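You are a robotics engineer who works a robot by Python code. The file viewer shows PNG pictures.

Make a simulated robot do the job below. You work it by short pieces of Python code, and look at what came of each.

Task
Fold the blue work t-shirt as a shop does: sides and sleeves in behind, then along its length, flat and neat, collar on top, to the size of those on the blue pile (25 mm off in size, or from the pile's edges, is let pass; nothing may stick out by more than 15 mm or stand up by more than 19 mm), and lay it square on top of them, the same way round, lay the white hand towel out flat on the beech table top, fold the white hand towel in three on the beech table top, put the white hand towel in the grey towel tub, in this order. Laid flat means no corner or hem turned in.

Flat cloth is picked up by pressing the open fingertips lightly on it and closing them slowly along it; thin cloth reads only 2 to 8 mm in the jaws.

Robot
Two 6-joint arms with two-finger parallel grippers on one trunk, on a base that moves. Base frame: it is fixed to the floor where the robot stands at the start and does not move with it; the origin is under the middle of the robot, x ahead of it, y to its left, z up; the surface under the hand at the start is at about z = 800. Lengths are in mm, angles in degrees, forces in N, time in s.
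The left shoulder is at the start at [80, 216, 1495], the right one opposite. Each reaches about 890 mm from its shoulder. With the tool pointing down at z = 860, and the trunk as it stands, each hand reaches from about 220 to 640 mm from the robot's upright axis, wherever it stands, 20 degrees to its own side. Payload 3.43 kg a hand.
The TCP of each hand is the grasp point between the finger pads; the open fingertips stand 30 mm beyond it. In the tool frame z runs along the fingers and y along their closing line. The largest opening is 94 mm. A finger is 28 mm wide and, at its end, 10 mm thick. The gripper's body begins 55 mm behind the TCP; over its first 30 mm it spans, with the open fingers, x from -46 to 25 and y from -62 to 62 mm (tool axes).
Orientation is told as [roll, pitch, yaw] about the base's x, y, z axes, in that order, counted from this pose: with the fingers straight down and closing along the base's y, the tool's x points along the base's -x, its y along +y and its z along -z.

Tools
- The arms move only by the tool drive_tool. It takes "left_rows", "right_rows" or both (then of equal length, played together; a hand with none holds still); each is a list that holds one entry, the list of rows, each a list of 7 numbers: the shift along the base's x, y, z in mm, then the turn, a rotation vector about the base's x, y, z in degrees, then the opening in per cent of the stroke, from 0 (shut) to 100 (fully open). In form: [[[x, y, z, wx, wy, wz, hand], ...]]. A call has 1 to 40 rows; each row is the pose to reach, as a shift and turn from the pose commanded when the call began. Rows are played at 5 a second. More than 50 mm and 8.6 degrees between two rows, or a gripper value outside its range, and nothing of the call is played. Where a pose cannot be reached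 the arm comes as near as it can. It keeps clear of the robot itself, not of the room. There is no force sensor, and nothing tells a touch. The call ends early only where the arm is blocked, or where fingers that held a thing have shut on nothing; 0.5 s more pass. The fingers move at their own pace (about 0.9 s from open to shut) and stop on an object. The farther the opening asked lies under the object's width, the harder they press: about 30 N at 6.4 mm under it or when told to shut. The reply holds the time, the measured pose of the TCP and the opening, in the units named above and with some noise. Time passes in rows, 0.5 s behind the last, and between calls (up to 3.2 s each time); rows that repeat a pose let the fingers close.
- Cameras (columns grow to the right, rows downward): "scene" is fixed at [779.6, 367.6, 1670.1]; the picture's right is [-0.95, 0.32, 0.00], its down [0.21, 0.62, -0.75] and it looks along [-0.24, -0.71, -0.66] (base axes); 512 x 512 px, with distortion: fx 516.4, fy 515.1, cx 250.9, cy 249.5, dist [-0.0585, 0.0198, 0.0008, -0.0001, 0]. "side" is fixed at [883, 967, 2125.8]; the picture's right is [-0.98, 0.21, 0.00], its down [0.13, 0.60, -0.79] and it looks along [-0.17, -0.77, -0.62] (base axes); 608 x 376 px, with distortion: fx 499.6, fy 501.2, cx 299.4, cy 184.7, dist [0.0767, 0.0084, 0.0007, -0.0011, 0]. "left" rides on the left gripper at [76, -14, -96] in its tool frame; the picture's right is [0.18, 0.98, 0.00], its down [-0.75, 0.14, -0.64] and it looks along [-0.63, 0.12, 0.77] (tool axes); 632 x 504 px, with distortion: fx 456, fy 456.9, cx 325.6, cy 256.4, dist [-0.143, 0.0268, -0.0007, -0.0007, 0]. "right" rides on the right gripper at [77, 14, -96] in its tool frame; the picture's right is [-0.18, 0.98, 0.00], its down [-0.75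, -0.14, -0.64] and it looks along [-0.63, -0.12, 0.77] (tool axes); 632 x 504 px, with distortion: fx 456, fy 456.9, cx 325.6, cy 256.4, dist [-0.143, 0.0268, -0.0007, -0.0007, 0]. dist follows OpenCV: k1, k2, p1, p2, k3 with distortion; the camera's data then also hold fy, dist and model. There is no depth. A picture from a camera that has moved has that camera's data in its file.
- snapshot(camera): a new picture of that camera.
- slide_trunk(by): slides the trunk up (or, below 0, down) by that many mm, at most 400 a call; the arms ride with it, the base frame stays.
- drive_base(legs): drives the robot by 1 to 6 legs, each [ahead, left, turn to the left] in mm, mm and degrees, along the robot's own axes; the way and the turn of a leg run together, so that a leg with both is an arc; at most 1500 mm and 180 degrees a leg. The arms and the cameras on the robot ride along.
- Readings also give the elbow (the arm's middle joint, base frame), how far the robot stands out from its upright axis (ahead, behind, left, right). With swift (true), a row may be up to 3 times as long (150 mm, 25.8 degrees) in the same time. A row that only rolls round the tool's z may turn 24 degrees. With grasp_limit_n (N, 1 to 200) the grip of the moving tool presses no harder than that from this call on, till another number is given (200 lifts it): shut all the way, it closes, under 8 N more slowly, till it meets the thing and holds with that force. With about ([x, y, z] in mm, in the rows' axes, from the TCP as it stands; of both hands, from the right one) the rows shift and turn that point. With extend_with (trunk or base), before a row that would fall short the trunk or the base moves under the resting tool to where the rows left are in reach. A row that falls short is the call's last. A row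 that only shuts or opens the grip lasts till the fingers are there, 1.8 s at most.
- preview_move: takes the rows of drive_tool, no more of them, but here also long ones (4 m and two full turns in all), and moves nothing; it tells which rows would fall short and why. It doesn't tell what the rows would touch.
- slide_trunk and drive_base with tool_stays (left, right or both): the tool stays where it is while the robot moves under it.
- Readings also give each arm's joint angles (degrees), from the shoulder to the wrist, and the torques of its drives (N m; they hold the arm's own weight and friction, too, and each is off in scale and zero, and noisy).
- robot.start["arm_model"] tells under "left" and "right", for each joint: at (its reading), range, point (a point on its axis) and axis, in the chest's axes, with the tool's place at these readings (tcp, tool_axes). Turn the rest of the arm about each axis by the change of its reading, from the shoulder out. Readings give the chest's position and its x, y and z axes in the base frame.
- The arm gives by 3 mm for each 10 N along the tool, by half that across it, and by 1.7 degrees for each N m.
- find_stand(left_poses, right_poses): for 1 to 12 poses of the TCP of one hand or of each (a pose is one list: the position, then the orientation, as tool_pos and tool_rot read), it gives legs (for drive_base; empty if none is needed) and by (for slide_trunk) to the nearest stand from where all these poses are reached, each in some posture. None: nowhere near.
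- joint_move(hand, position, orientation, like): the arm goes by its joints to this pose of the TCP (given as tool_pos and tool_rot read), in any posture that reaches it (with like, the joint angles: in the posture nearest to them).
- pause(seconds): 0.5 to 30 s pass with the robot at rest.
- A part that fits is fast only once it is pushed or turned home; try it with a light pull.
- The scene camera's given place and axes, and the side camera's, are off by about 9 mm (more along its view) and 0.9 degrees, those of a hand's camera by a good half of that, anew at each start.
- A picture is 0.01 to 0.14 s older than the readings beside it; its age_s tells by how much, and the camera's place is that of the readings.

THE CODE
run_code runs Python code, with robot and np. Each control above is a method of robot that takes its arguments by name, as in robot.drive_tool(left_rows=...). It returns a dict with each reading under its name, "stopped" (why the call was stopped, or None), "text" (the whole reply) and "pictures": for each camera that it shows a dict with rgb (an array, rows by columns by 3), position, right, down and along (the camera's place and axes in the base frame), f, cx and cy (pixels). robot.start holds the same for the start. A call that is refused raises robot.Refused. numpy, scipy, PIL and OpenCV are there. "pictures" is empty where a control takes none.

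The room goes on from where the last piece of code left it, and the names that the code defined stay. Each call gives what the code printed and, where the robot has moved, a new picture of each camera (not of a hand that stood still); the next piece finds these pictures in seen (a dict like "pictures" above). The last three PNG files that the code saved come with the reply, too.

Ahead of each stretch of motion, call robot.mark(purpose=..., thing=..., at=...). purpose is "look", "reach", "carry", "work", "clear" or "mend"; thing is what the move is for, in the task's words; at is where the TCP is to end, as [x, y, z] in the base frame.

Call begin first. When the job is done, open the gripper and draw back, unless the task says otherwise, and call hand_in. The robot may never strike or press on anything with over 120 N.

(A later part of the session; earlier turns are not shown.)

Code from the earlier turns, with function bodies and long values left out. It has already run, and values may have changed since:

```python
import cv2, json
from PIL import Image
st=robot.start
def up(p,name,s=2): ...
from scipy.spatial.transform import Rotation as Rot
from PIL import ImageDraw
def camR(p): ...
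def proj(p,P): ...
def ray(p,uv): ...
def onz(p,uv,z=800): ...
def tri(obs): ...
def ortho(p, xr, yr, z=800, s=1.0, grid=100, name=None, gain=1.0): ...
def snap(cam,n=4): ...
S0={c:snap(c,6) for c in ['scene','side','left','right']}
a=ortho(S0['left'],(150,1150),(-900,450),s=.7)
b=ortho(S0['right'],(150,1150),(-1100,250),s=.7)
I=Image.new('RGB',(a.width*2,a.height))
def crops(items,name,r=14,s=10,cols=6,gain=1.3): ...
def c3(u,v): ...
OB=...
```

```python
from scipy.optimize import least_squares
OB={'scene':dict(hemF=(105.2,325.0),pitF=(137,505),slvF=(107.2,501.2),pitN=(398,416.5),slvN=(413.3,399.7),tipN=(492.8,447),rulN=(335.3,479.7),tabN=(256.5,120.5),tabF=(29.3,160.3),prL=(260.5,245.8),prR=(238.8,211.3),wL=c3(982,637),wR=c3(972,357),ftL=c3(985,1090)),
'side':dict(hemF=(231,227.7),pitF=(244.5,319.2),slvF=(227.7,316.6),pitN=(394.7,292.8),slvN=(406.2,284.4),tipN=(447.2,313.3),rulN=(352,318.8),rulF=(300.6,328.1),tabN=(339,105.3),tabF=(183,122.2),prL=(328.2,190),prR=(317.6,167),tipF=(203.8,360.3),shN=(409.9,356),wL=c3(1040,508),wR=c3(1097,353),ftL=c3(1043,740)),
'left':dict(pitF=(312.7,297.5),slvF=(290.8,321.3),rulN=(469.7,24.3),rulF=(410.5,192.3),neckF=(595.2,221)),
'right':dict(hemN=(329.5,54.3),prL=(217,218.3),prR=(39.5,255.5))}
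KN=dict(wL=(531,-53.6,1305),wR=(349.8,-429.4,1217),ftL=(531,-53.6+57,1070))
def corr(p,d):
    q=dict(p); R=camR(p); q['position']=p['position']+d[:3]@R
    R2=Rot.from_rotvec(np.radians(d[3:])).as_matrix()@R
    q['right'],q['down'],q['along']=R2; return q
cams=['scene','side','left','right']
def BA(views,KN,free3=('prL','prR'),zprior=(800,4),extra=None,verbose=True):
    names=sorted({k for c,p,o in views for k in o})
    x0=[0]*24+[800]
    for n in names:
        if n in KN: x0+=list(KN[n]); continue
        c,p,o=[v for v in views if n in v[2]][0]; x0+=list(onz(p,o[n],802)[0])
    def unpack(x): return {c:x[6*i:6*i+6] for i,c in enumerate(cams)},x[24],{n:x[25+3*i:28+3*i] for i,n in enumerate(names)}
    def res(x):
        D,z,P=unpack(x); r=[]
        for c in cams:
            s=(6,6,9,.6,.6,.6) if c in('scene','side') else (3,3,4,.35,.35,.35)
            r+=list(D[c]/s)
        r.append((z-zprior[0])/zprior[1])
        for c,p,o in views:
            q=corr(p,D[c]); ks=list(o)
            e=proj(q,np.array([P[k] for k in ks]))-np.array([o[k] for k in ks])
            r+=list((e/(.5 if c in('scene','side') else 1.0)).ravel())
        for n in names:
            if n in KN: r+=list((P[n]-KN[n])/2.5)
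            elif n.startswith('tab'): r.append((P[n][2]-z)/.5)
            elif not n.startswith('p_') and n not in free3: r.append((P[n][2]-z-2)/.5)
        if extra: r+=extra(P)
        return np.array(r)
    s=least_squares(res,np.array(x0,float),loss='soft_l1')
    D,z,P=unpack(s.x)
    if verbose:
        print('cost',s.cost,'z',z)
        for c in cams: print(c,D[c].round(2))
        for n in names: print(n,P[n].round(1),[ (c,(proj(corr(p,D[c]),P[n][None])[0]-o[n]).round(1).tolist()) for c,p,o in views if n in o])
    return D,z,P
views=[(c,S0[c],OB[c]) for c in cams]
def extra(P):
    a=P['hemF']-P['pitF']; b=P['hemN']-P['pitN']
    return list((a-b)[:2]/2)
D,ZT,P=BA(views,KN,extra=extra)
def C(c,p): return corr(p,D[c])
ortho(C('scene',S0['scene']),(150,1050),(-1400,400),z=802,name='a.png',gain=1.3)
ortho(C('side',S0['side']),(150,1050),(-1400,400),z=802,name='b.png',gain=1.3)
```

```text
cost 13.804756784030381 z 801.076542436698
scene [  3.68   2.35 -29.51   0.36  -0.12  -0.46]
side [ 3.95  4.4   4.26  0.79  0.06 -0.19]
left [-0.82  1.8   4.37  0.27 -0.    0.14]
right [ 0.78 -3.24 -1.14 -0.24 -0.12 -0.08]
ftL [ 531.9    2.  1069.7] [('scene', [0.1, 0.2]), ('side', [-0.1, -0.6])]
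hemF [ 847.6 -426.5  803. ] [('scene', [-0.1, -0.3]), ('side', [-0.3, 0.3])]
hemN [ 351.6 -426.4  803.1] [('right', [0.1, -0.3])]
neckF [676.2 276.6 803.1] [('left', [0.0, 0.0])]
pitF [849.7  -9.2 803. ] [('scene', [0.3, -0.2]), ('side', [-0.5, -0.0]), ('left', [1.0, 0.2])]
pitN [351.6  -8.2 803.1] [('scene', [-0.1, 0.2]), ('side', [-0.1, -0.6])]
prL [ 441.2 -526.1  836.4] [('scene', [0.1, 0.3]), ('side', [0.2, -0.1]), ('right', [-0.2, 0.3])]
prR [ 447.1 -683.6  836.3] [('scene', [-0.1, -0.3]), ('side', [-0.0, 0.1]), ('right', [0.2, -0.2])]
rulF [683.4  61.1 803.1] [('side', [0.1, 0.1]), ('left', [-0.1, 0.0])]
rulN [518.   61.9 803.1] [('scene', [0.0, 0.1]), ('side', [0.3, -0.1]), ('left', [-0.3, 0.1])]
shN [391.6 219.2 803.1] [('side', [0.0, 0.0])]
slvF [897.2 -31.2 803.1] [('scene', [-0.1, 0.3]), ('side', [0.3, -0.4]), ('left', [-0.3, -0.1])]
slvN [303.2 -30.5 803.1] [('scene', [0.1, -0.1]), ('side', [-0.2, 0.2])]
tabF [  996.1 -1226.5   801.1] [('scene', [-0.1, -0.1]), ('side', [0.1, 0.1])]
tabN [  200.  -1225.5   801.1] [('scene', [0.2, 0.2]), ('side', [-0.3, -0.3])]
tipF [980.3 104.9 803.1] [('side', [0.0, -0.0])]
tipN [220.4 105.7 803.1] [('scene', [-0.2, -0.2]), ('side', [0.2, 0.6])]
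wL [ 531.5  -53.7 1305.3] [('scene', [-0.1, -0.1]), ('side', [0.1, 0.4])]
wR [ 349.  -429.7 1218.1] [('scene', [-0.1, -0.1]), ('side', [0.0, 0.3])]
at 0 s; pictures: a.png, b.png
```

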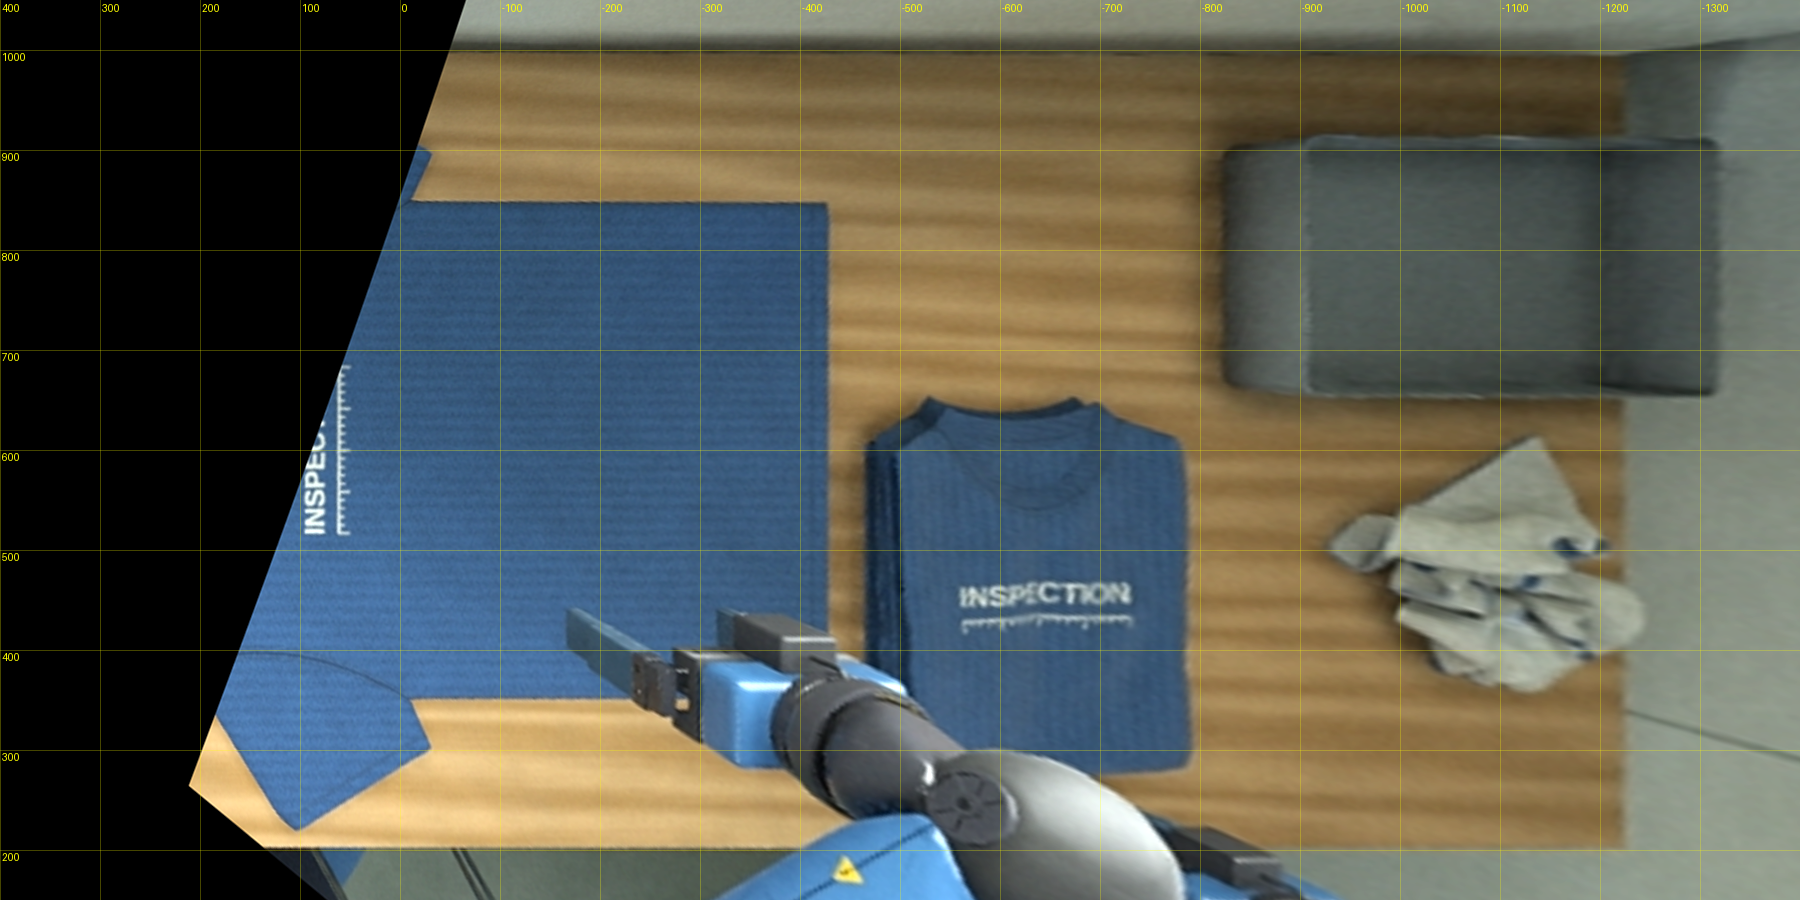

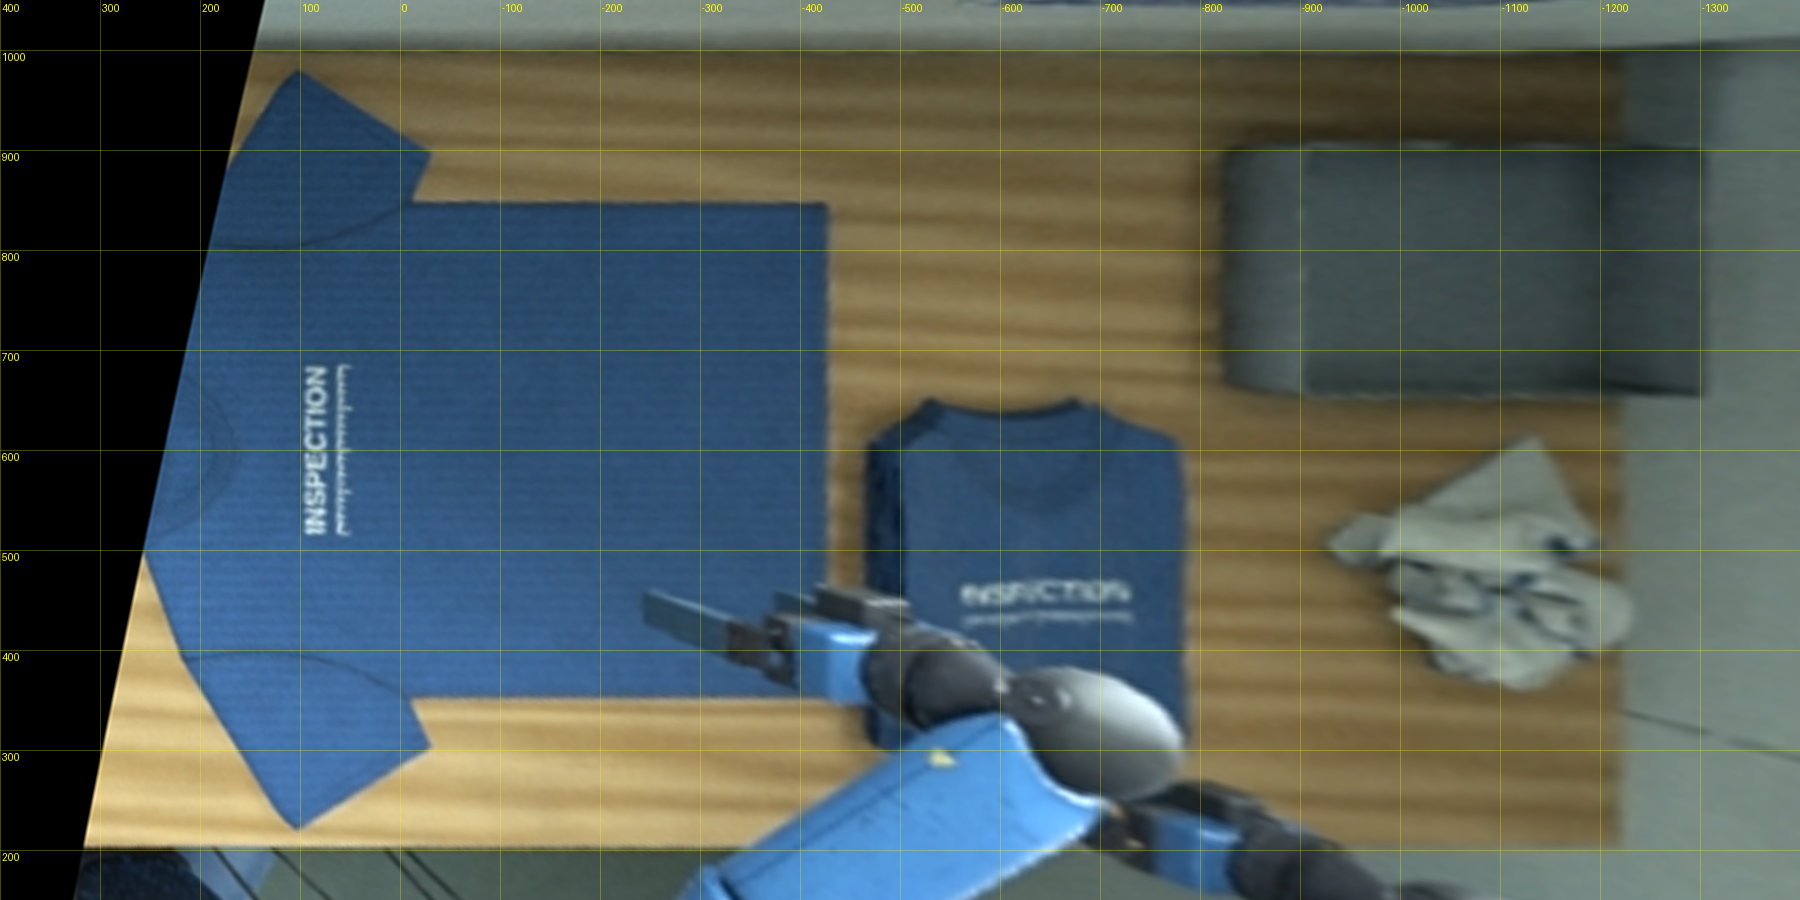

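```python
def hcat(ims,name):
    I=Image.new('RGB',(sum(i.width for i in ims),max(i.height for i in ims))); x=0
    for i in ims: I.paste(i,(x,0)); x+=i.width
    I.save(name)
hcat([ortho(C(c,S0[c]),(250,700),(-800,-420),z=833,s=2,grid=50,gain=1.6) for c in ['scene','right']],'a.png')
ortho(C('left',S0['left']),(450,950),(-100,420),z=802,s=2,grid=50,name='b.png')
up(S0['right'],'c.png',2)
```

```text
at 0 s; pictures: a.png, b.png, c.png
```

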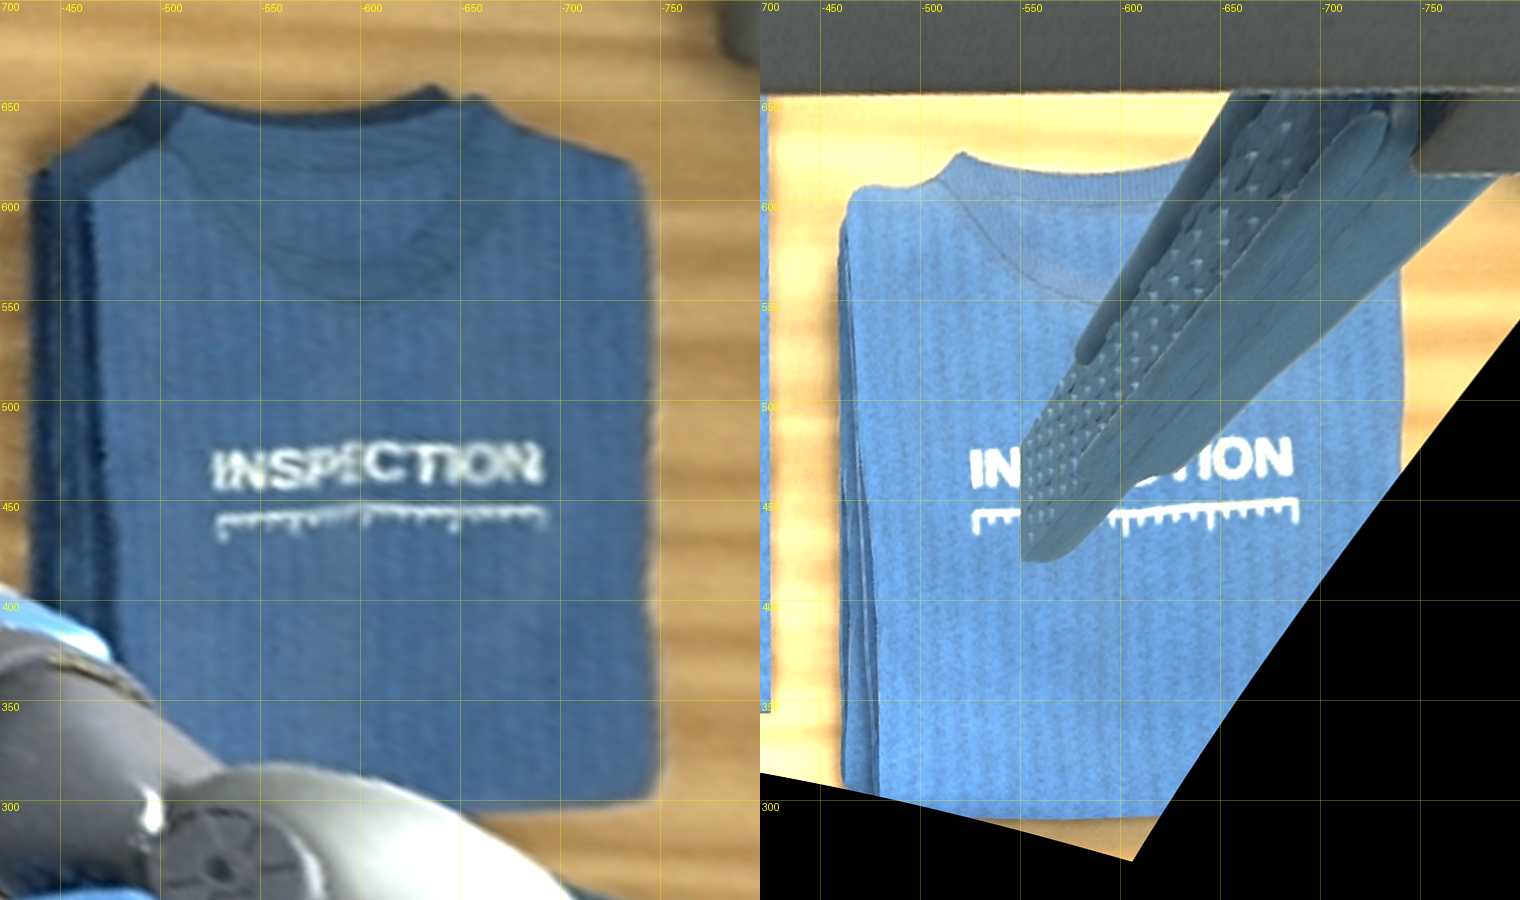

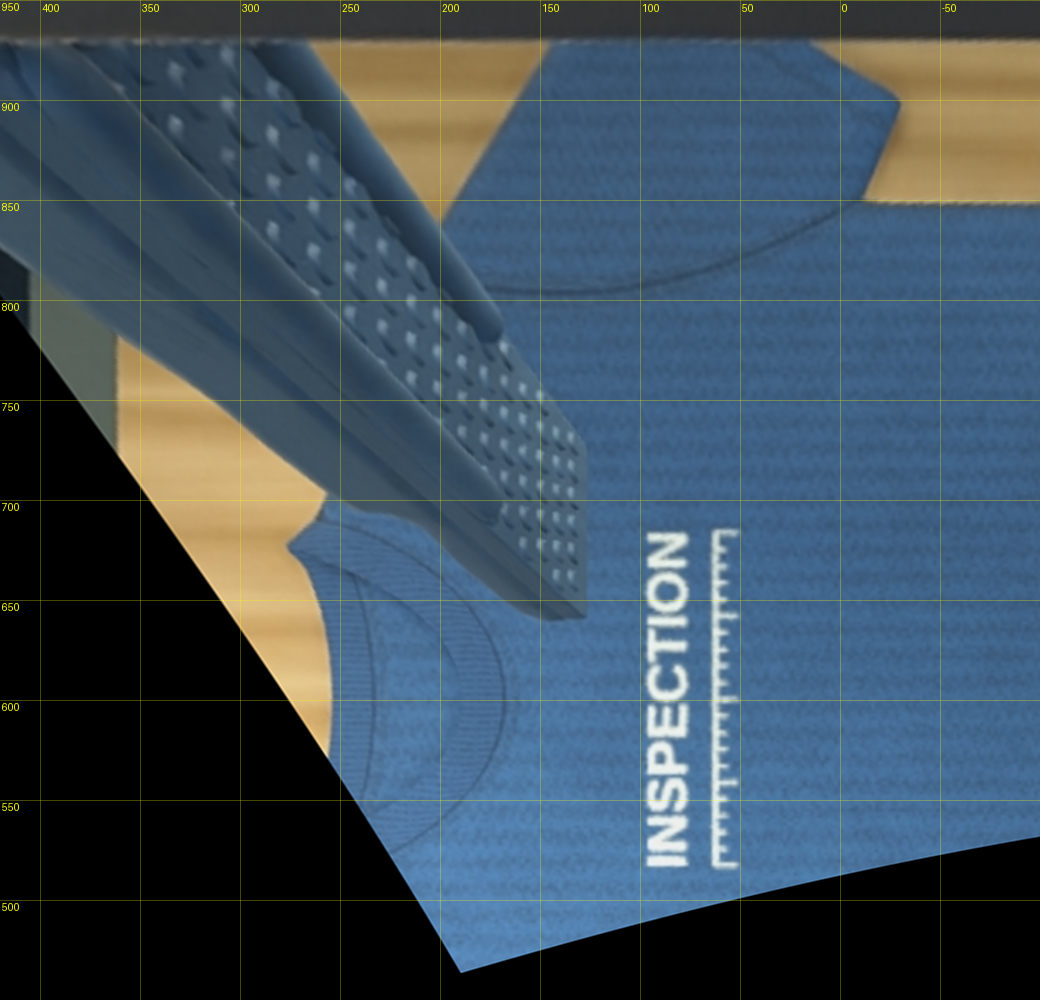

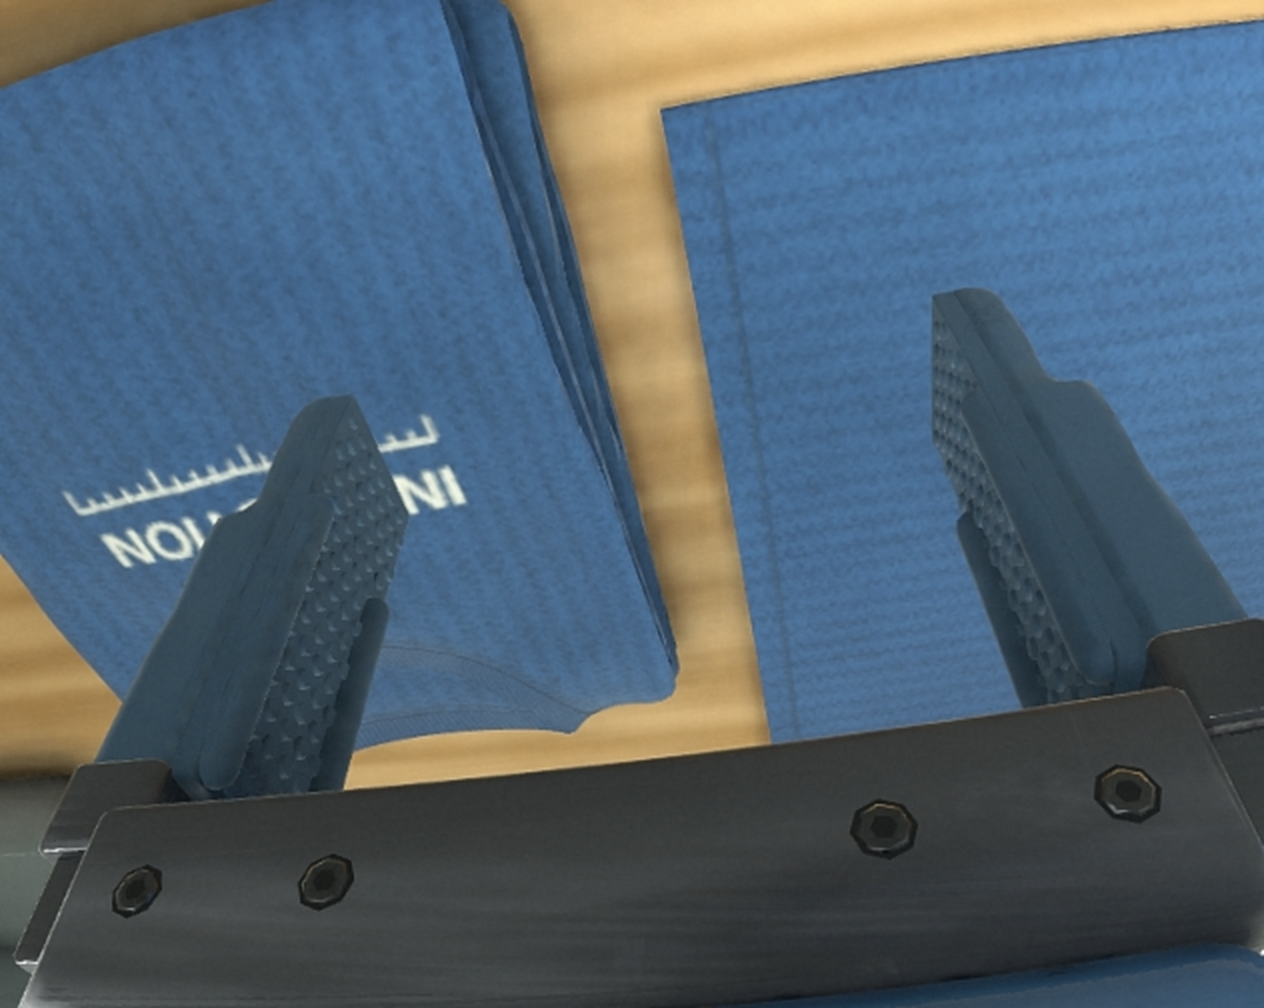

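```python
from scipy.interpolate import PchipInterpolator
R0=np.diag([-1.,1,-1])
def ori(yaw=0,tx=0,ty=0):
    # yaw about z, then lean the fingers towards +x by tx and towards +y by ty
    return Rot.from_rotvec(np.radians([ty,-tx,0]))*Rot.from_euler('z',yaw,degrees=True)
def axis(r): return r.apply([0,0,-1])
def tip2tcp(p,r): return np.array(p,float)-30*axis(r)
AM=st['arm_model']
def fk(h,q):
    m=AM[h]; T=np.eye(4)
    for i in range(7):
        a=np.array(m['axis'][i])
        if not a.any(): continue
        Ri=Rot.from_rotvec(a/np.linalg.norm(a)*np.radians(q[i]-m['at'][i])).as_matrix(); p=np.array(m['point'][i])
        Ti=np.eye(4);Ti[:3,:3]=Ri;Ti[:3,3]=p-Ri@p; T=T@Ti
        if i==1: el=T[:3,:3]@m['point'][3]+T[:3,3]
    return T[:3,:3]@m['tcp']+T[:3,3],T[:3,:3]@np.array(m['tool_axes']).T,el
def ik(h,pos,r,chest=(0,0,1494.4),head=0,q0=None):
    Hd=Rot.from_euler('z',head,degrees=True).as_matrix()
    p=Hd.T@(np.array(pos)-chest); Rt=Hd.T@r.as_matrix()@R0; idx=[0,1,3,4,5,6]
    rg=np.array(AM[h]['range'])[idx]
    if q0 is None:
        az=np.degrees(np.arctan2(p[1]-(216 if h=='left' else -216),p[0]-80)); yw=np.degrees(np.arctan2(-Rt[0,1],Rt[1,1]))
        q0=[az if h=='left' else -az,20,0,80,0,-90,np.clip(yw-az,-170,170)]
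    def f(x):
        q=np.zeros(7);q[idx]=x; a,b,_=fk(h,q)
        return np.r_[a-p,300*Rot.from_matrix(b@Rt.T).as_rotvec()]
    s=least_squares(f,np.clip(np.array(q0,float)[idx],rg[:,0]+.01,rg[:,1]-.01),bounds=(rg[:,0],rg[:,1]))
    q=np.zeros(7);q[idx]=s.x
    return q,np.linalg.norm(s.fun),Hd@fk(h,q)[2]+chest
def chk(h,tip,r,**k):
    q,e,el=ik(h,tip2tcp(tip,r),r,**k); print(h,np.round(tip),'err %.1f'%e,q.round(),'elbow',el.round()); return q
for cz,cy in [(1494,0),(1440,-90)]:
  print(cz,cy)
  for h,y,yw in [('left',222,-90),('right',-406,90)]:
    for x,z,t in [(461,800,0),(570,1035,15),(345,810,40),(595,800,0),(370,1035,30)]:
        chk(h,(x,y,z),ori(yw,t),chest=(0,cy,cz))
```

```text
1494 0
left [461 222 800] err 0.0 [  1.   7.   0.  71.  -0. -78. -91.] elbow [ 159.  217. 1139.]
left [ 570  222 1035] err 0.0 [   1.   15.    0.  102.    0. -101.  -91.] elbow [ 208.  218. 1153.]
left [345 222 810] err 0.0 [  3. -31.   0.  94.   5. -24. -97.] elbow [ -74.  207. 1164.]
left [595 222 800] err 5.5 [  1.  42.   0.  12.  -0. -54. -91.] elbow [ 351.  219. 1251.]
left [ 370  222 1035] err 0.0 [  2. -28.   0. 139.   1. -82. -92.] elbow [ -56.  211. 1156.]
right [ 461 -406  800] err 178.8 [ 39.  31.   0.   2.  56. -23. 172.] elbow [ 249. -354. 1203.]
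right [ 570 -406 1035] err 254.3 [ 39.  51.   0.   2.  57. -46. 172.] elbow [ 316. -406. 1294.]
right [ 345 -406  810] err 40.8 [ 67. -15.   0.  78.  52. -56. 172.] elbow [  58. -165. 1134.]
right [ 595 -406  800] err 195.5 [ 28.  36.   0.   2.  68. -15. 172.] elbow [ 293. -328. 1221.]
right [ 370 -406 1035] err 168.6 [ 82. -30.   0. 124.  45. -84. 172.] elbow [  60.  -67. 1162.]
1440 -90
left [461 222 800] err 0.0 [  14.    6.    0.   81.   -0.  -88. -104.] elbow [ 155.  145. 1084.]
left [ 570  222 1035] err 0.0 [  13.   20.    0.  105.    3. -110. -101.] elbow [ 234.  160. 1112.]
left [345 222 810] err 0.0 [  40.  -30.    0.  105.   34.  -48. -147.] elbow [ -33.   30. 1107.]
left [595 222 800] err 0.0 [  11.   33.    0.   41.   -0.  -74. -101.] elbow [ 304.  168. 1156.]
left [ 370  222 1035] err 0.0 [  29.  -19.    0.  144.   14.  -98. -114.] elbow [   7.   85. 1085.]
right [ 461 -406  800] err 227.4 [ 24.  29.   0.   2.  72. -15. 172.] elbow [ 268. -390. 1140.]
right [ 570 -406 1035] err 346.3 [ 37.  -4.   0.  84.  62. -46. 172.] elbow [  91. -314. 1076.]
right [ 345 -406  810] err 69.4 [ 65. -31.   0.  97.  55. -56. 172.] elbow [  14. -167. 1110.]
right [ 595 -406  800] err 219.9 [ 14.  35.   0.   2.  83.  -5. 172.] elbow [ 311. -363. 1165.]
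right [ 370 -406 1035] err 167.6 [ 95. -53.   0. 147.  45. -92. 172.] elbow [ 104.  -38. 1194.]
at 0 s; pictures: none, as the robot has not moved
```

```python
_ik=ik
def ik(h,pos,r,chest=(0,0,1494.4),head=0,q0=None):
    if q0 is None:
        Hd=Rot.from_euler('z',head,degrees=True).as_matrix()
        p=Hd.T@(np.array(pos)-chest); Rt=Hd.T@r.as_matrix()@R0; sg=1 if h=='left' else -1
        az=np.degrees(np.arctan2(p[1]-216*sg,p[0]-80)); yw=np.degrees(np.arctan2(-Rt[0,1],Rt[1,1]))
        q0=[sg*az,20,0,80,0,-90,sg*np.clip(yw-az,-170,170)]
    return _ik(h,pos,r,chest,head,q0)
for cz,cy in [(1494,0),(1440,-90)]:
  print(cz,cy)
  for h,y,yw in [('right',-406,90)]:
    for x,z,t in [(461,800,0),(570,1035,15),(345,810,40),(595,800,0),(370,1035,30)]:
        chk(h,(x,y,z),ori(yw,t),chest=(0,cy,cz))
print('mid-line grasp')
for cz,cy in [(1440,-90),(1440,-200)]:
    for yw in (0,):
        chk('right',(580,-90,800),ori(yw),chest=(0,cy,cz)); chk('left',(340,-90,800),ori(yw),chest=(0,cy,cz))
print('over pile')
for cz in (1440,1500):
  for t in (30,45,60):
    chk('right',(660,-726,1185),ori(-90,t),chest=(0,-606,cz)); chk('left',(660,-486,1185),ori(-90,t),chest=(0,-606,cz))
  chk('right',(315,-726,845),ori(-90,40),chest=(0,-606,cz)); chk('left',(315,-486,845),ori(-90,40),chest=(0,-606,cz))
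```

```text
1494 0
right [ 461 -406  800] err 0.0 [  27.   15.    0.   60.    0.  -75. -117.] elbow [ 195. -273. 1154.]
right [ 570 -406 1035] err 0.0 [  24.   21.    0.   93.    6. -100. -112.] elbow [ 230. -282. 1169.]
right [ 345 -406  810] err 0.0 [  59.  -16.    0.   85.   42.  -55. -170.] elbow [  48. -162. 1135.]
right [ 595 -406  800] err 28.5 [  20.   44.    0.   12.    0.  -54. -110.] elbow [ 340. -312. 1258.]
right [ 370 -406 1035] err 0.0 [  48.  -13.    0.  129.   22.  -94. -132.] elbow [  50. -183. 1133.]
1440 -90
right [ 461 -406  800] err 0.0 [  15.    7.    0.   81.    0.  -88. -105.] elbow [ 156. -326. 1084.]
right [ 570 -406 1035] err 0.0 [  13.   20.    0.  105.    4. -110. -102.] elbow [ 234. -342. 1112.]
right [ 345 -406  810] err 0.0 [  41.  -29.    0.  105.   34.  -49. -148.] elbow [ -30. -209. 1106.]
right [ 595 -406  800] err 0.0 [  11.   33.    0.   41.    0.  -74. -101.] elbow [ 305. -350. 1158.]
right [ 370 -406 1035] err 0.0 [  30.  -19.    0.  144.   15.  -99. -114.] elbow [  10. -265. 1085.]
mid-line grasp
right [580 -90 800] err 0.0 [-23.  41.   0.  27.   0. -67.  23.] elbow [ 324. -201. 1191.]
left [340 -90 800] err 0.0 [-40.  -3.   0.  92.   0. -89.  40.] elbow [  96.  112. 1076.]
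right [580 -90 800] err 32.7 [-33.  49.   0.  12.   0. -59.  33.] elbow [ 331. -252. 1233.]
left [340 -90 800] err 0.0 [-22. -11.   0. 100.  -0. -89.  22.] elbow [  46.   29. 1078.]
over pile
right [ 660 -726 1185] err 0.0 [ -12.   36.    0.  105.   -6. -111.   98.] elbow [ 316. -773. 1167.]
left [ 660 -486 1185] err 0.0 [ -12.   36.    0.  105.   -6. -111.  -82.] elbow [ 316. -439. 1167.]
right [ 660 -726 1185] err 0.0 [-13.  26.   0. 114.  -9. -96.  98.] elbow [ 268. -778. 1131.]
left [ 660 -486 1185] err 0.0 [-13.  26.   0. 114.  -9. -96. -82.] elbow [ 268. -434. 1131.]
right [ 660 -726 1185] err 0.0 [-14.  17.   0. 119. -13. -76. 100.] elbow [ 214. -788. 1103.]
left [ 660 -486 1185] err 0.0 [-14.  17.   0. 119. -13. -76. -80.] elbow [ 214. -424. 1103.]
right [ 315 -726  845] err 0.0 [-49. -35.   0. 114. -36. -56. 153.] elbow [ -37. -955. 1122.]
left [ 315 -486  845] err 0.0 [-49. -35.   0. 114. -36. -56. -27.] elbow [ -37. -257. 1122.]
right [ 660 -726 1185] err 0.0 [ -12.   30.    0.  102.   -6. -102.   99.] elbow [ 287. -779. 1204.]
left [ 660 -486 1185] err 0.0 [ -12.   30.    0.  102.   -6. -102.  -81.] elbow [ 287. -433. 1204.]
right [ 660 -726 1185] err 0.0 [-13.  20.   0. 110.  -9. -86. 100.] elbow [ 235. -786. 1173.]
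left [ 660 -486 1185] err 0.0 [-13.  20.   0. 110.  -9. -86. -80.] elbow [ 235. -426. 1173.]
right [ 660 -726 1185] err 0.0 [-14.  11.   0. 114. -13. -66. 103.] elbow [ 183. -795. 1152.]
left [ 660 -486 1185] err 0.0 [-14.  11.   0. 114. -13. -66. -77.] elbow [ 183. -417. 1152.]
right [ 315 -726  845] err 0.0 [-49. -31.   0. 101. -40. -48. 161.] elbow [ -24. -939. 1171.]
left [ 315 -486  845] err 0.0 [-49. -31.   0. 101. -40. -48. -19.] elbow [ -24. -273. 1171.]
at 0 s; pictures: none, as the robot has not moved
```

```python
for xN in (310,330,350,380):
  for cz in (1460,1440,1420,1400,1370):
    ch=(0,-92,cz); out=[]
    q,e,_=ik('left',tip2tcp((xN+277,222,799),ori(-90)),ori(-90),chest=ch); out.append('far e%.0f j4 %.0f'%(e,q[3]))
    for t in (15,25,35):
        q,e,_=ik('left',tip2tcp((xN+32,222,1038),ori(-90,t)),ori(-90,t),chest=ch); out.append('t%d e%.0f j4 %.0f j6 %.0f'%(t,e,q[3],q[5]))
    q,e,_=ik('right',tip2tcp((xN+258,-92,799),ori(0)),ori(0),chest=ch); out.append('mid e%.0f j4 %.0f'%(e,q[3]))
    print(xN,cz,' | '.join(out))
```

```text
310 1460 far e0 j4 36 | t15 e0 j4 141 j6 -114 | t25 e0 j4 144 j6 -101 | t35 e0 j4 145 j6 -87 | mid e0 j4 19
310 1440 far e0 j4 45 | t15 e11 j4 144 j6 -115 | t25 e0 j4 147 j6 -106 | t35 e3 j4 147 j6 -91 | mid e0 j4 35
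310 1420 far e0 j4 51 | t15 e25 j4 146 j6 -115 | t25 e12 j4 147 j6 -110 | t35 e18 j4 147 j6 -95 | mid e0 j4 44
310 1400 far e0 j4 57 | t15 e38 j4 147 j6 -115 | t25 e24 j4 147 j6 -115 | t35 e32 j4 147 j6 -99 | mid e0 j4 50
310 1370 far e0 j4 64 | t15 e62 j4 147 j6 -115 | t25 e45 j4 147 j6 -115 | t35 e51 j4 147 j6 -107 | mid e0 j4 58
330 1460 far e1 j4 12 | t15 e0 j4 139 j6 -114 | t25 e0 j4 142 j6 -101 | t35 e0 j4 143 j6 -87 | mid e12 j4 12
330 1440 far e0 j4 33 | t15 e12 j4 141 j6 -115 | t25 e0 j4 145 j6 -106 | t35 e0 j4 146 j6 -92 | mid e1 j4 12
330 1420 far e0 j4 42 | t15 e25 j4 143 j6 -115 | t25 e0 j4 147 j6 -111 | t35 e8 j4 147 j6 -96 | mid e0 j4 32
330 1400 far e0 j4 49 | t15 e39 j4 145 j6 -115 | t25 e11 j4 147 j6 -115 | t35 e21 j4 147 j6 -100 | mid e0 j4 41
330 1370 far e0 j4 57 | t15 e60 j4 147 j6 -115 | t25 e34 j4 147 j6 -115 | t35 e40 j4 147 j6 -107 | mid e0 j4 51
350 1460 far e15 j4 12 | t15 e0 j4 136 j6 -114 | t25 e0 j4 140 j6 -102 | t35 e0 j4 141 j6 -88 | mid e25 j4 12
350 1440 far e4 j4 12 | t15 e12 j4 138 j6 -115 | t25 e0 j4 142 j6 -106 | t35 e0 j4 144 j6 -92 | mid e14 j4 12
350 1420 far e0 j4 29 | t15 e26 j4 140 j6 -115 | t25 e0 j4 144 j6 -111 | t35 e0 j4 146 j6 -96 | mid e4 j4 12
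350 1400 far e0 j4 39 | t15 e39 j4 142 j6 -115 | t25 e2 j4 146 j6 -115 | t35 e9 j4 147 j6 -101 | mid e0 j4 28
350 1370 far e0 j4 49 | t15 e60 j4 145 j6 -115 | t25 e25 j4 147 j6 -115 | t35 e27 j4 147 j6 -108 | mid e0 j4 42
380 1460 far e35 j4 12 | t15 e0 j4 132 j6 -114 | t25 e0 j4 136 j6 -102 | t35 e0 j4 137 j6 -88 | mid e45 j4 12
380 1440 far e25 j4 12 | t15 e11 j4 134 j6 -115 | t25 e0 j4 138 j6 -106 | t35 e0 j4 140 j6 -92 | mid e34 j4 12
380 1420 far e15 j4 12 | t15 e25 j4 136 j6 -115 | t25 e0 j4 140 j6 -111 | t35 e0 j4 143 j6 -97 | mid e25 j4 12
380 1400 far e6 j4 12 | t15 e38 j4 137 j6 -115 | t25 e1 j4 142 j6 -115 | t35 e0 j4 145 j6 -101 | mid e15 j4 12
380 1370 far e0 j4 31 | t15 e59 j4 140 j6 -115 | t25 e21 j4 145 j6 -115 | t35 e6 j4 147 j6 -108 | mid e2 j4 12
at 0 s; pictures: none, as the robot has not moved
```

```python
from scipy.interpolate import CubicHermiteSpline
H=('left','right')
CM={}   # commanded: fingertip xyz, yaw, tx, ty, opening(mm)
def pose(v): r=ori(*v[3:6]); return tip2tcp(v[:3],r),r
def meas(r,h):
    Rm=Rot.from_euler('xyz',r[h+'_tool_rot'],degrees=True); return np.array(r[h+'_tool_pos'])+30*axis(Rm),Rm
def tovec(tip,Rm,op,yaw_near=0):
    a=axis(Rm); ang=np.degrees(np.arccos(np.clip(-a[2],-1,1))); n=np.hypot(a[0],a[1])+1e-12
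    tx,ty=ang*a[0]/n,ang*a[1]/n
    yw=np.degrees((ori(0,tx,ty).inv()*Rm).as_rotvec()[2]); yw+=360*round((yaw_near-yw)/360)
    return np.r_[tip,yw,tx,ty,op]
def read(n=4):
    return [robot.snapshot(camera='side') for i in range(n)]
def sync(hs=H):
    rs=read()
    for h in hs:
        ms=[meas(r,h) for r in rs]; tip=np.mean([m[0] for m in ms],0); Rm=Rot.concatenate([m[1] for m in ms]).mean()
        CM[h]=tovec(tip,Rm,CM[h][6] if h in CM else 94,CM[h][3] if h in CM else 0)
    return rs[-1]
def path(v0,keys):
    # keys: [(row number, 7-vector)], smooth, at rest at both ends
    t=np.array([0]+[k[0] for k in keys],float); V=np.array([v0]+[k[1] for k in keys],float)
    d=PchipInterpolator(t,V).derivative()(t) if len(t)>2 else np.zeros_like(V); d[0]=0; d[-1]=0
    out=CubicHermiteSpline(t,V,d)(np.arange(1,int(t[-1])+1))
    out[:,6]=np.interp(np.arange(1,int(t[-1])+1),t,V[:,6])
    return out
def torows(v0,V):
    p0,r0=pose(v0); rows=[]
    for v in V:
        p,r=pose(v); rows.append([*(p-p0),*np.degrees((r*r0.inv()).as_rotvec()),float(np.clip(v[6]/94*100,0,100))])
    return [[[round(float(x),3) for x in r] for r in rows]]
def steps(v0,V):
    ps=[pose(v) for v in [v0]+list(V)]
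    return max(np.linalg.norm(a[0]-b[0]) for a,b in zip(ps,ps[1:])),max(np.degrees((a[1]*b[1].inv()).magnitude()) for a,b in zip(ps,ps[1:]))
def report(r):
    print('t',r['clock'],'stopped',r['stopped'],'chest',r['chest position'],'base',r['robot x, y, heading'])
    for h in H:
        tip,Rm=meas(r,h); v=tovec(tip,Rm,r[h+'_grip_width'],CM[h][3])
        print(h,'is',v.round(1),'err',(v-CM[h])[:6].round(1),'\n   q',r[h+'_joint angles'],'tq',r[h+'_joint torques'])
def go(L=None,R=None,preview=False,raw=False,**kw):
    global last
    K={'left':L,'right':R}; Vs={h:(np.array(K[h],float) if raw else path(CM[h],K[h])) for h in H if K[h] is not None}
    n=max(len(v) for v in Vs.values())
    for h in Vs: Vs[h]=np.vstack([Vs[h]]+[Vs[h][-1:]]*(n-len(Vs[h])))
    args={h+'_rows':torows(CM[h],Vs[h]) for h in Vs}
    if preview:
        print('rows',n,{h:np.round(steps(CM[h],Vs[h]),1) for h in Vs}); r=robot.preview_move(**args); print(r['text']); return r
    r=robot.drive_tool(**args,**kw)
    for h in Vs: CM[h]=Vs[h][-1].copy()
    last=r; report(r)
    if r['stopped'] or 'short' in r['text']: print(r['text'])
    return r
robot.mark(purpose='reach',thing='blue work t-shirt',at=[461,222,830])
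r=robot.drive_base(legs=[[0,-92,0]]); print(r['text'])
r=robot.slide_trunk(by=-46)
sync(); print(CM)
L=[(14,[461,222,860,-90,0,0,50])]; R=[(14,[461,-406,880,90,0,0,50])]
L=[(17,L[0][1])];R=[(17,R[0][1])]
go(L,R,preview=True)
```

```text
clock: 1.8
left_tool_pos: [531.0, -148.4, 1099.7]
left_tool_rot: [0.2, 0.0, 0.0]
left_grip_width: 94.0
left_joint angles: [-30.9, 31.6, 0.0, 83.3, -0.1, -114.9, 30.9]
left_joint torques: [-1.28, 21.35, 1.12, 6.38, -0.01, -0.16, 0.11]
left_elbow: [270.0, 9.0, 1205.0]
right_tool_pos: [349.6, -523.9, 1011.2]
right_tool_rot: [0.2, 0.0, 0.1]
right_grip_width: 94.0
right_joint angles: [38.5, -0.2, 0.0, 112.3, 0.1, -112.1, -38.5]
right_joint torques: [-0.45, 11.49, 0.39, 5.31, 0.14, -0.15, -0.11]
right_elbow: [108.0, -330.0, 1132.0]
trunk travel left (down, up): [-826.0, 14.0]
robot x, y, heading: [-2.7, -91.4, -0.1]
stands out: [580.0, 330.0, 350.0, 490.0]
chest position: [0.3, -95.3, 1494.4]
chest axes: [[1.0, -0.0004, -0.0002], [0.0004, 1.0, 0.0021], [0.0002, -0.0021, 1.0]]
Traceback (most recent call last):
  File "code9", line 57, in <module>
    sync(); print(CM)
    ~~~~^^
  File "code9", line 18, in sync
    ms=[meas(r,h) for r in rs]; tip=np.mean([m[0] for m in ms],0); Rm=Rot.concatenate([m[1] for m in ms]).mean()
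        ~~~~^^^^^
  File "code9", line 7, in meas
    Rm=Rot.from_euler('xyz',r[h+'_tool_rot'],degrees=True); return np.array(r[h+'_tool_pos'])+30*axis(Rm),Rm
                            ~^^^^^^^^^^^^^^^
KeyError: 'left_tool_rot'
at 3 s; pictures: scene, right, left, side
```

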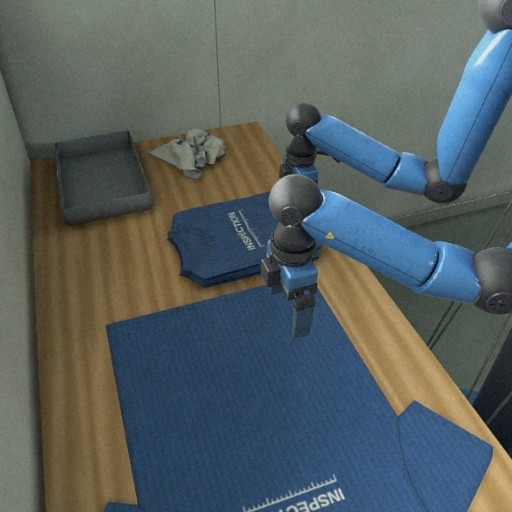

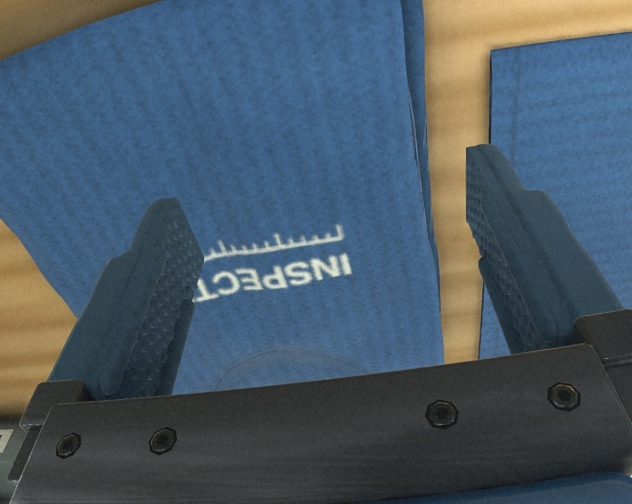

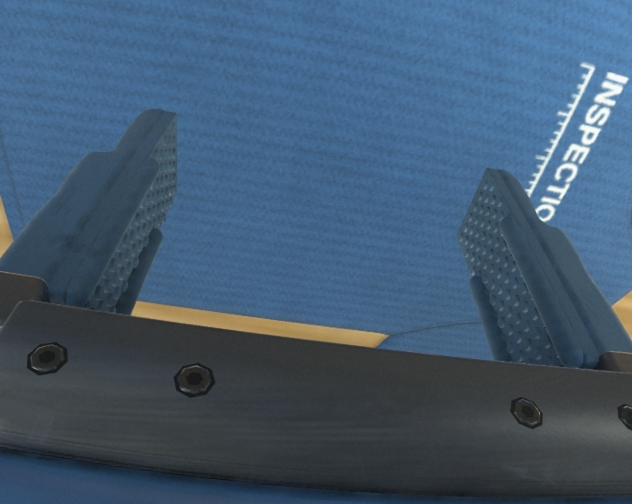

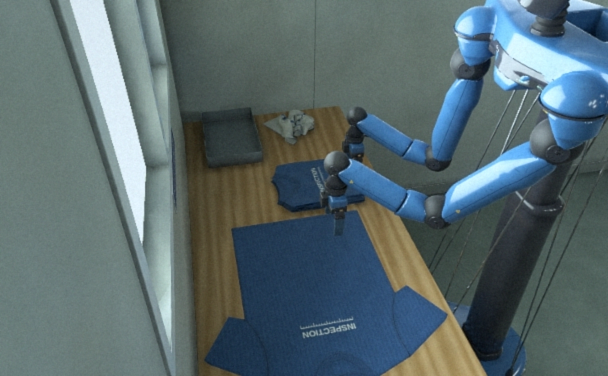

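```python
print(r['text'])
def sync(r,hs=H):
    for h in hs:
        tip,Rm=meas(r,h)
        CM[h]=tovec(tip,Rm,CM[h][6] if h in CM else 94,CM[h][3] if h in CM else 0)
sync(r); print(CM)
S1={c:snap(c,4) for c in cams}
L=[(17,[461,222,860,-90,0,0,50])]; R=[(17,[461,-406,870,90,0,0,50])]
go(L,R,preview=True)
hcat([ortho(C(c,S1[c]),(250,700),(-800,-420),z=833,s=2,grid=50,gain=1.3) for c in ['scene','right']],'a.png')
```

```text
clock: 3.0
left_tool_pos: [531.2, -145.9, 1054.2]
left_tool_rot: [0.1, 0.0, 0.0]
left_grip_width: 94.0
left_joint angles: [-30.9, 31.7, 0.0, 83.1, 0.0, -114.8, 30.9]
left_joint torques: [-1.69, 20.75, 1.12, 6.19, 0.03, -0.02, 0.12]
left_elbow: [270.0, 10.0, 1160.0]
right_tool_pos: [349.9, -521.5, 966.4]
right_tool_rot: [0.0, -0.1, 0.1]
right_grip_width: 94.0
right_joint angles: [38.4, -0.1, 0.0, 112.3, 0.0, -112.2, -38.5]
right_joint torques: [-0.3, 10.75, 0.38, 5.24, 0.03, 0.04, -0.12]
right_elbow: [108.0, -330.0, 1086.0]
trunk travel left (down, up): [-780.0, 60.0]
robot x, y, heading: [-1.9, -90.9, 0.0]
stands out: [580.0, 330.0, 350.0, 490.0]
chest position: [0.0, -92.3, 1448.5]
chest axes: [[1.0, 0.0001, 0.0001], [-0.0001, 1.0, 0.0004], [-0.0001, -0.0004, 1.0]]
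{'left': array([ 5.31200000e+02, -1.45847640e+02,  1.02420005e+03,  0.00000000e+00,
        0.00000000e+00,  9.99999999e-02,  9.40000000e+01]), 'right': array([ 3.49952360e+02, -5.21499909e+02,  9.36400046e+02,  1.00000000e-01,
        9.99998476e-02,  1.74532836e-04,  9.40000000e+01])}
rows 17 {'left': array([36. ,  7.9]), 'right': array([15.3,  7.9])}
every row is in reach
at 3 s; pictures: scene, side, a.png
```

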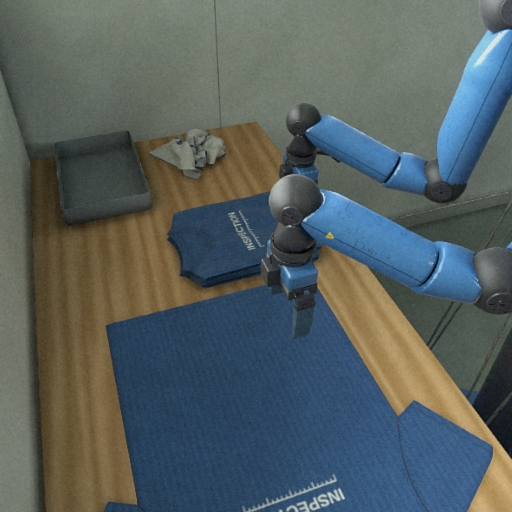

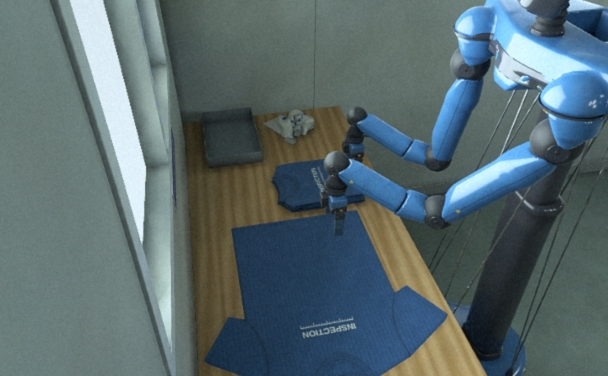

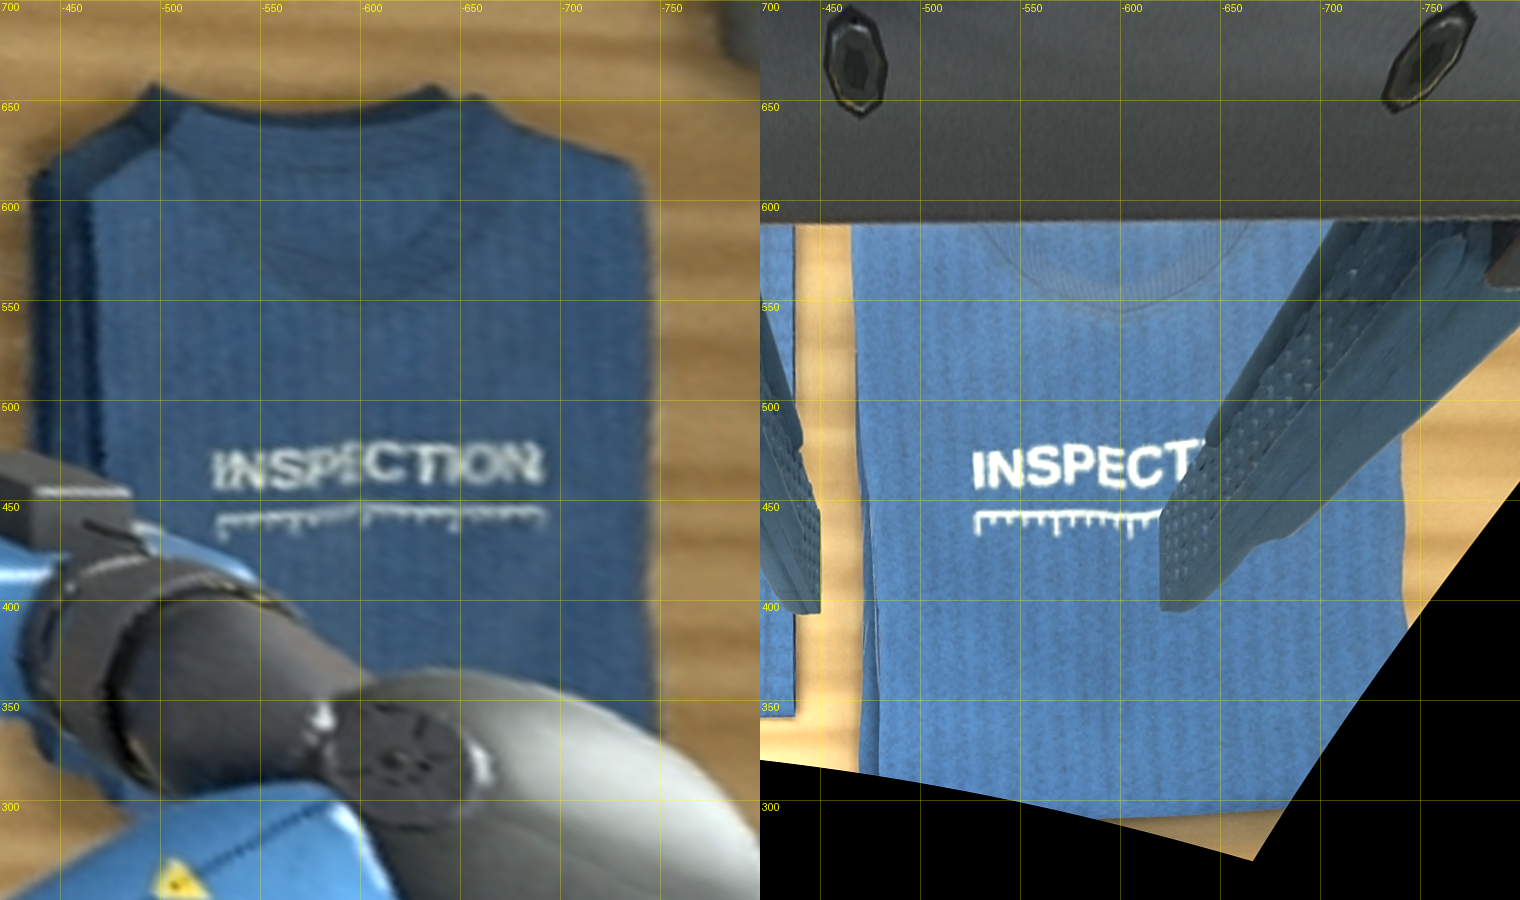

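```python
robot.mark(purpose='reach',thing='blue work t-shirt',at=[461,222,830])
go(L,R)
S2={c:snap(c,3) for c in cams}
hcat([ortho(C('left',S2['left']),(330,630),(100,330),z=802,s=3,grid=50),ortho(C('right',S2['right']),(330,630),(-500,-270),z=802,s=3,grid=50)],'a.png')
```

```text
t 7.4 stopped None chest [0.3, -91.8, 1448.4] base [-1.9, -90.9, 0.0]
left is [ 4.606e+02  2.221e+02  8.596e+02 -8.990e+01 -0.000e+00  2.000e-01
  5.000e+01] err [-0.4  0.1 -0.4  0.1 -0.   0.2] 
   q [14.4, 5.7, 0.0, 91.5, -0.2, -97.2, -104.3] tq [-1.68, 13.5, 1.18, 6.94, 0.02, -0.08, 0.12]
right is [ 4.603e+02 -4.066e+02  8.699e+02  9.020e+01 -2.000e-01 -2.000e-01
  5.000e+01] err [-0.7 -0.6 -0.1  0.2 -0.2 -0.2] 
   q [14.5, 5.9, 0.0, 93.2, -0.2, -99.1, -104.7] tq [-0.26, 14.7, 0.24, 5.8, 0.03, -0.08, -0.13]
at 7 s; pictures: scene, right, left, side, a.png
```

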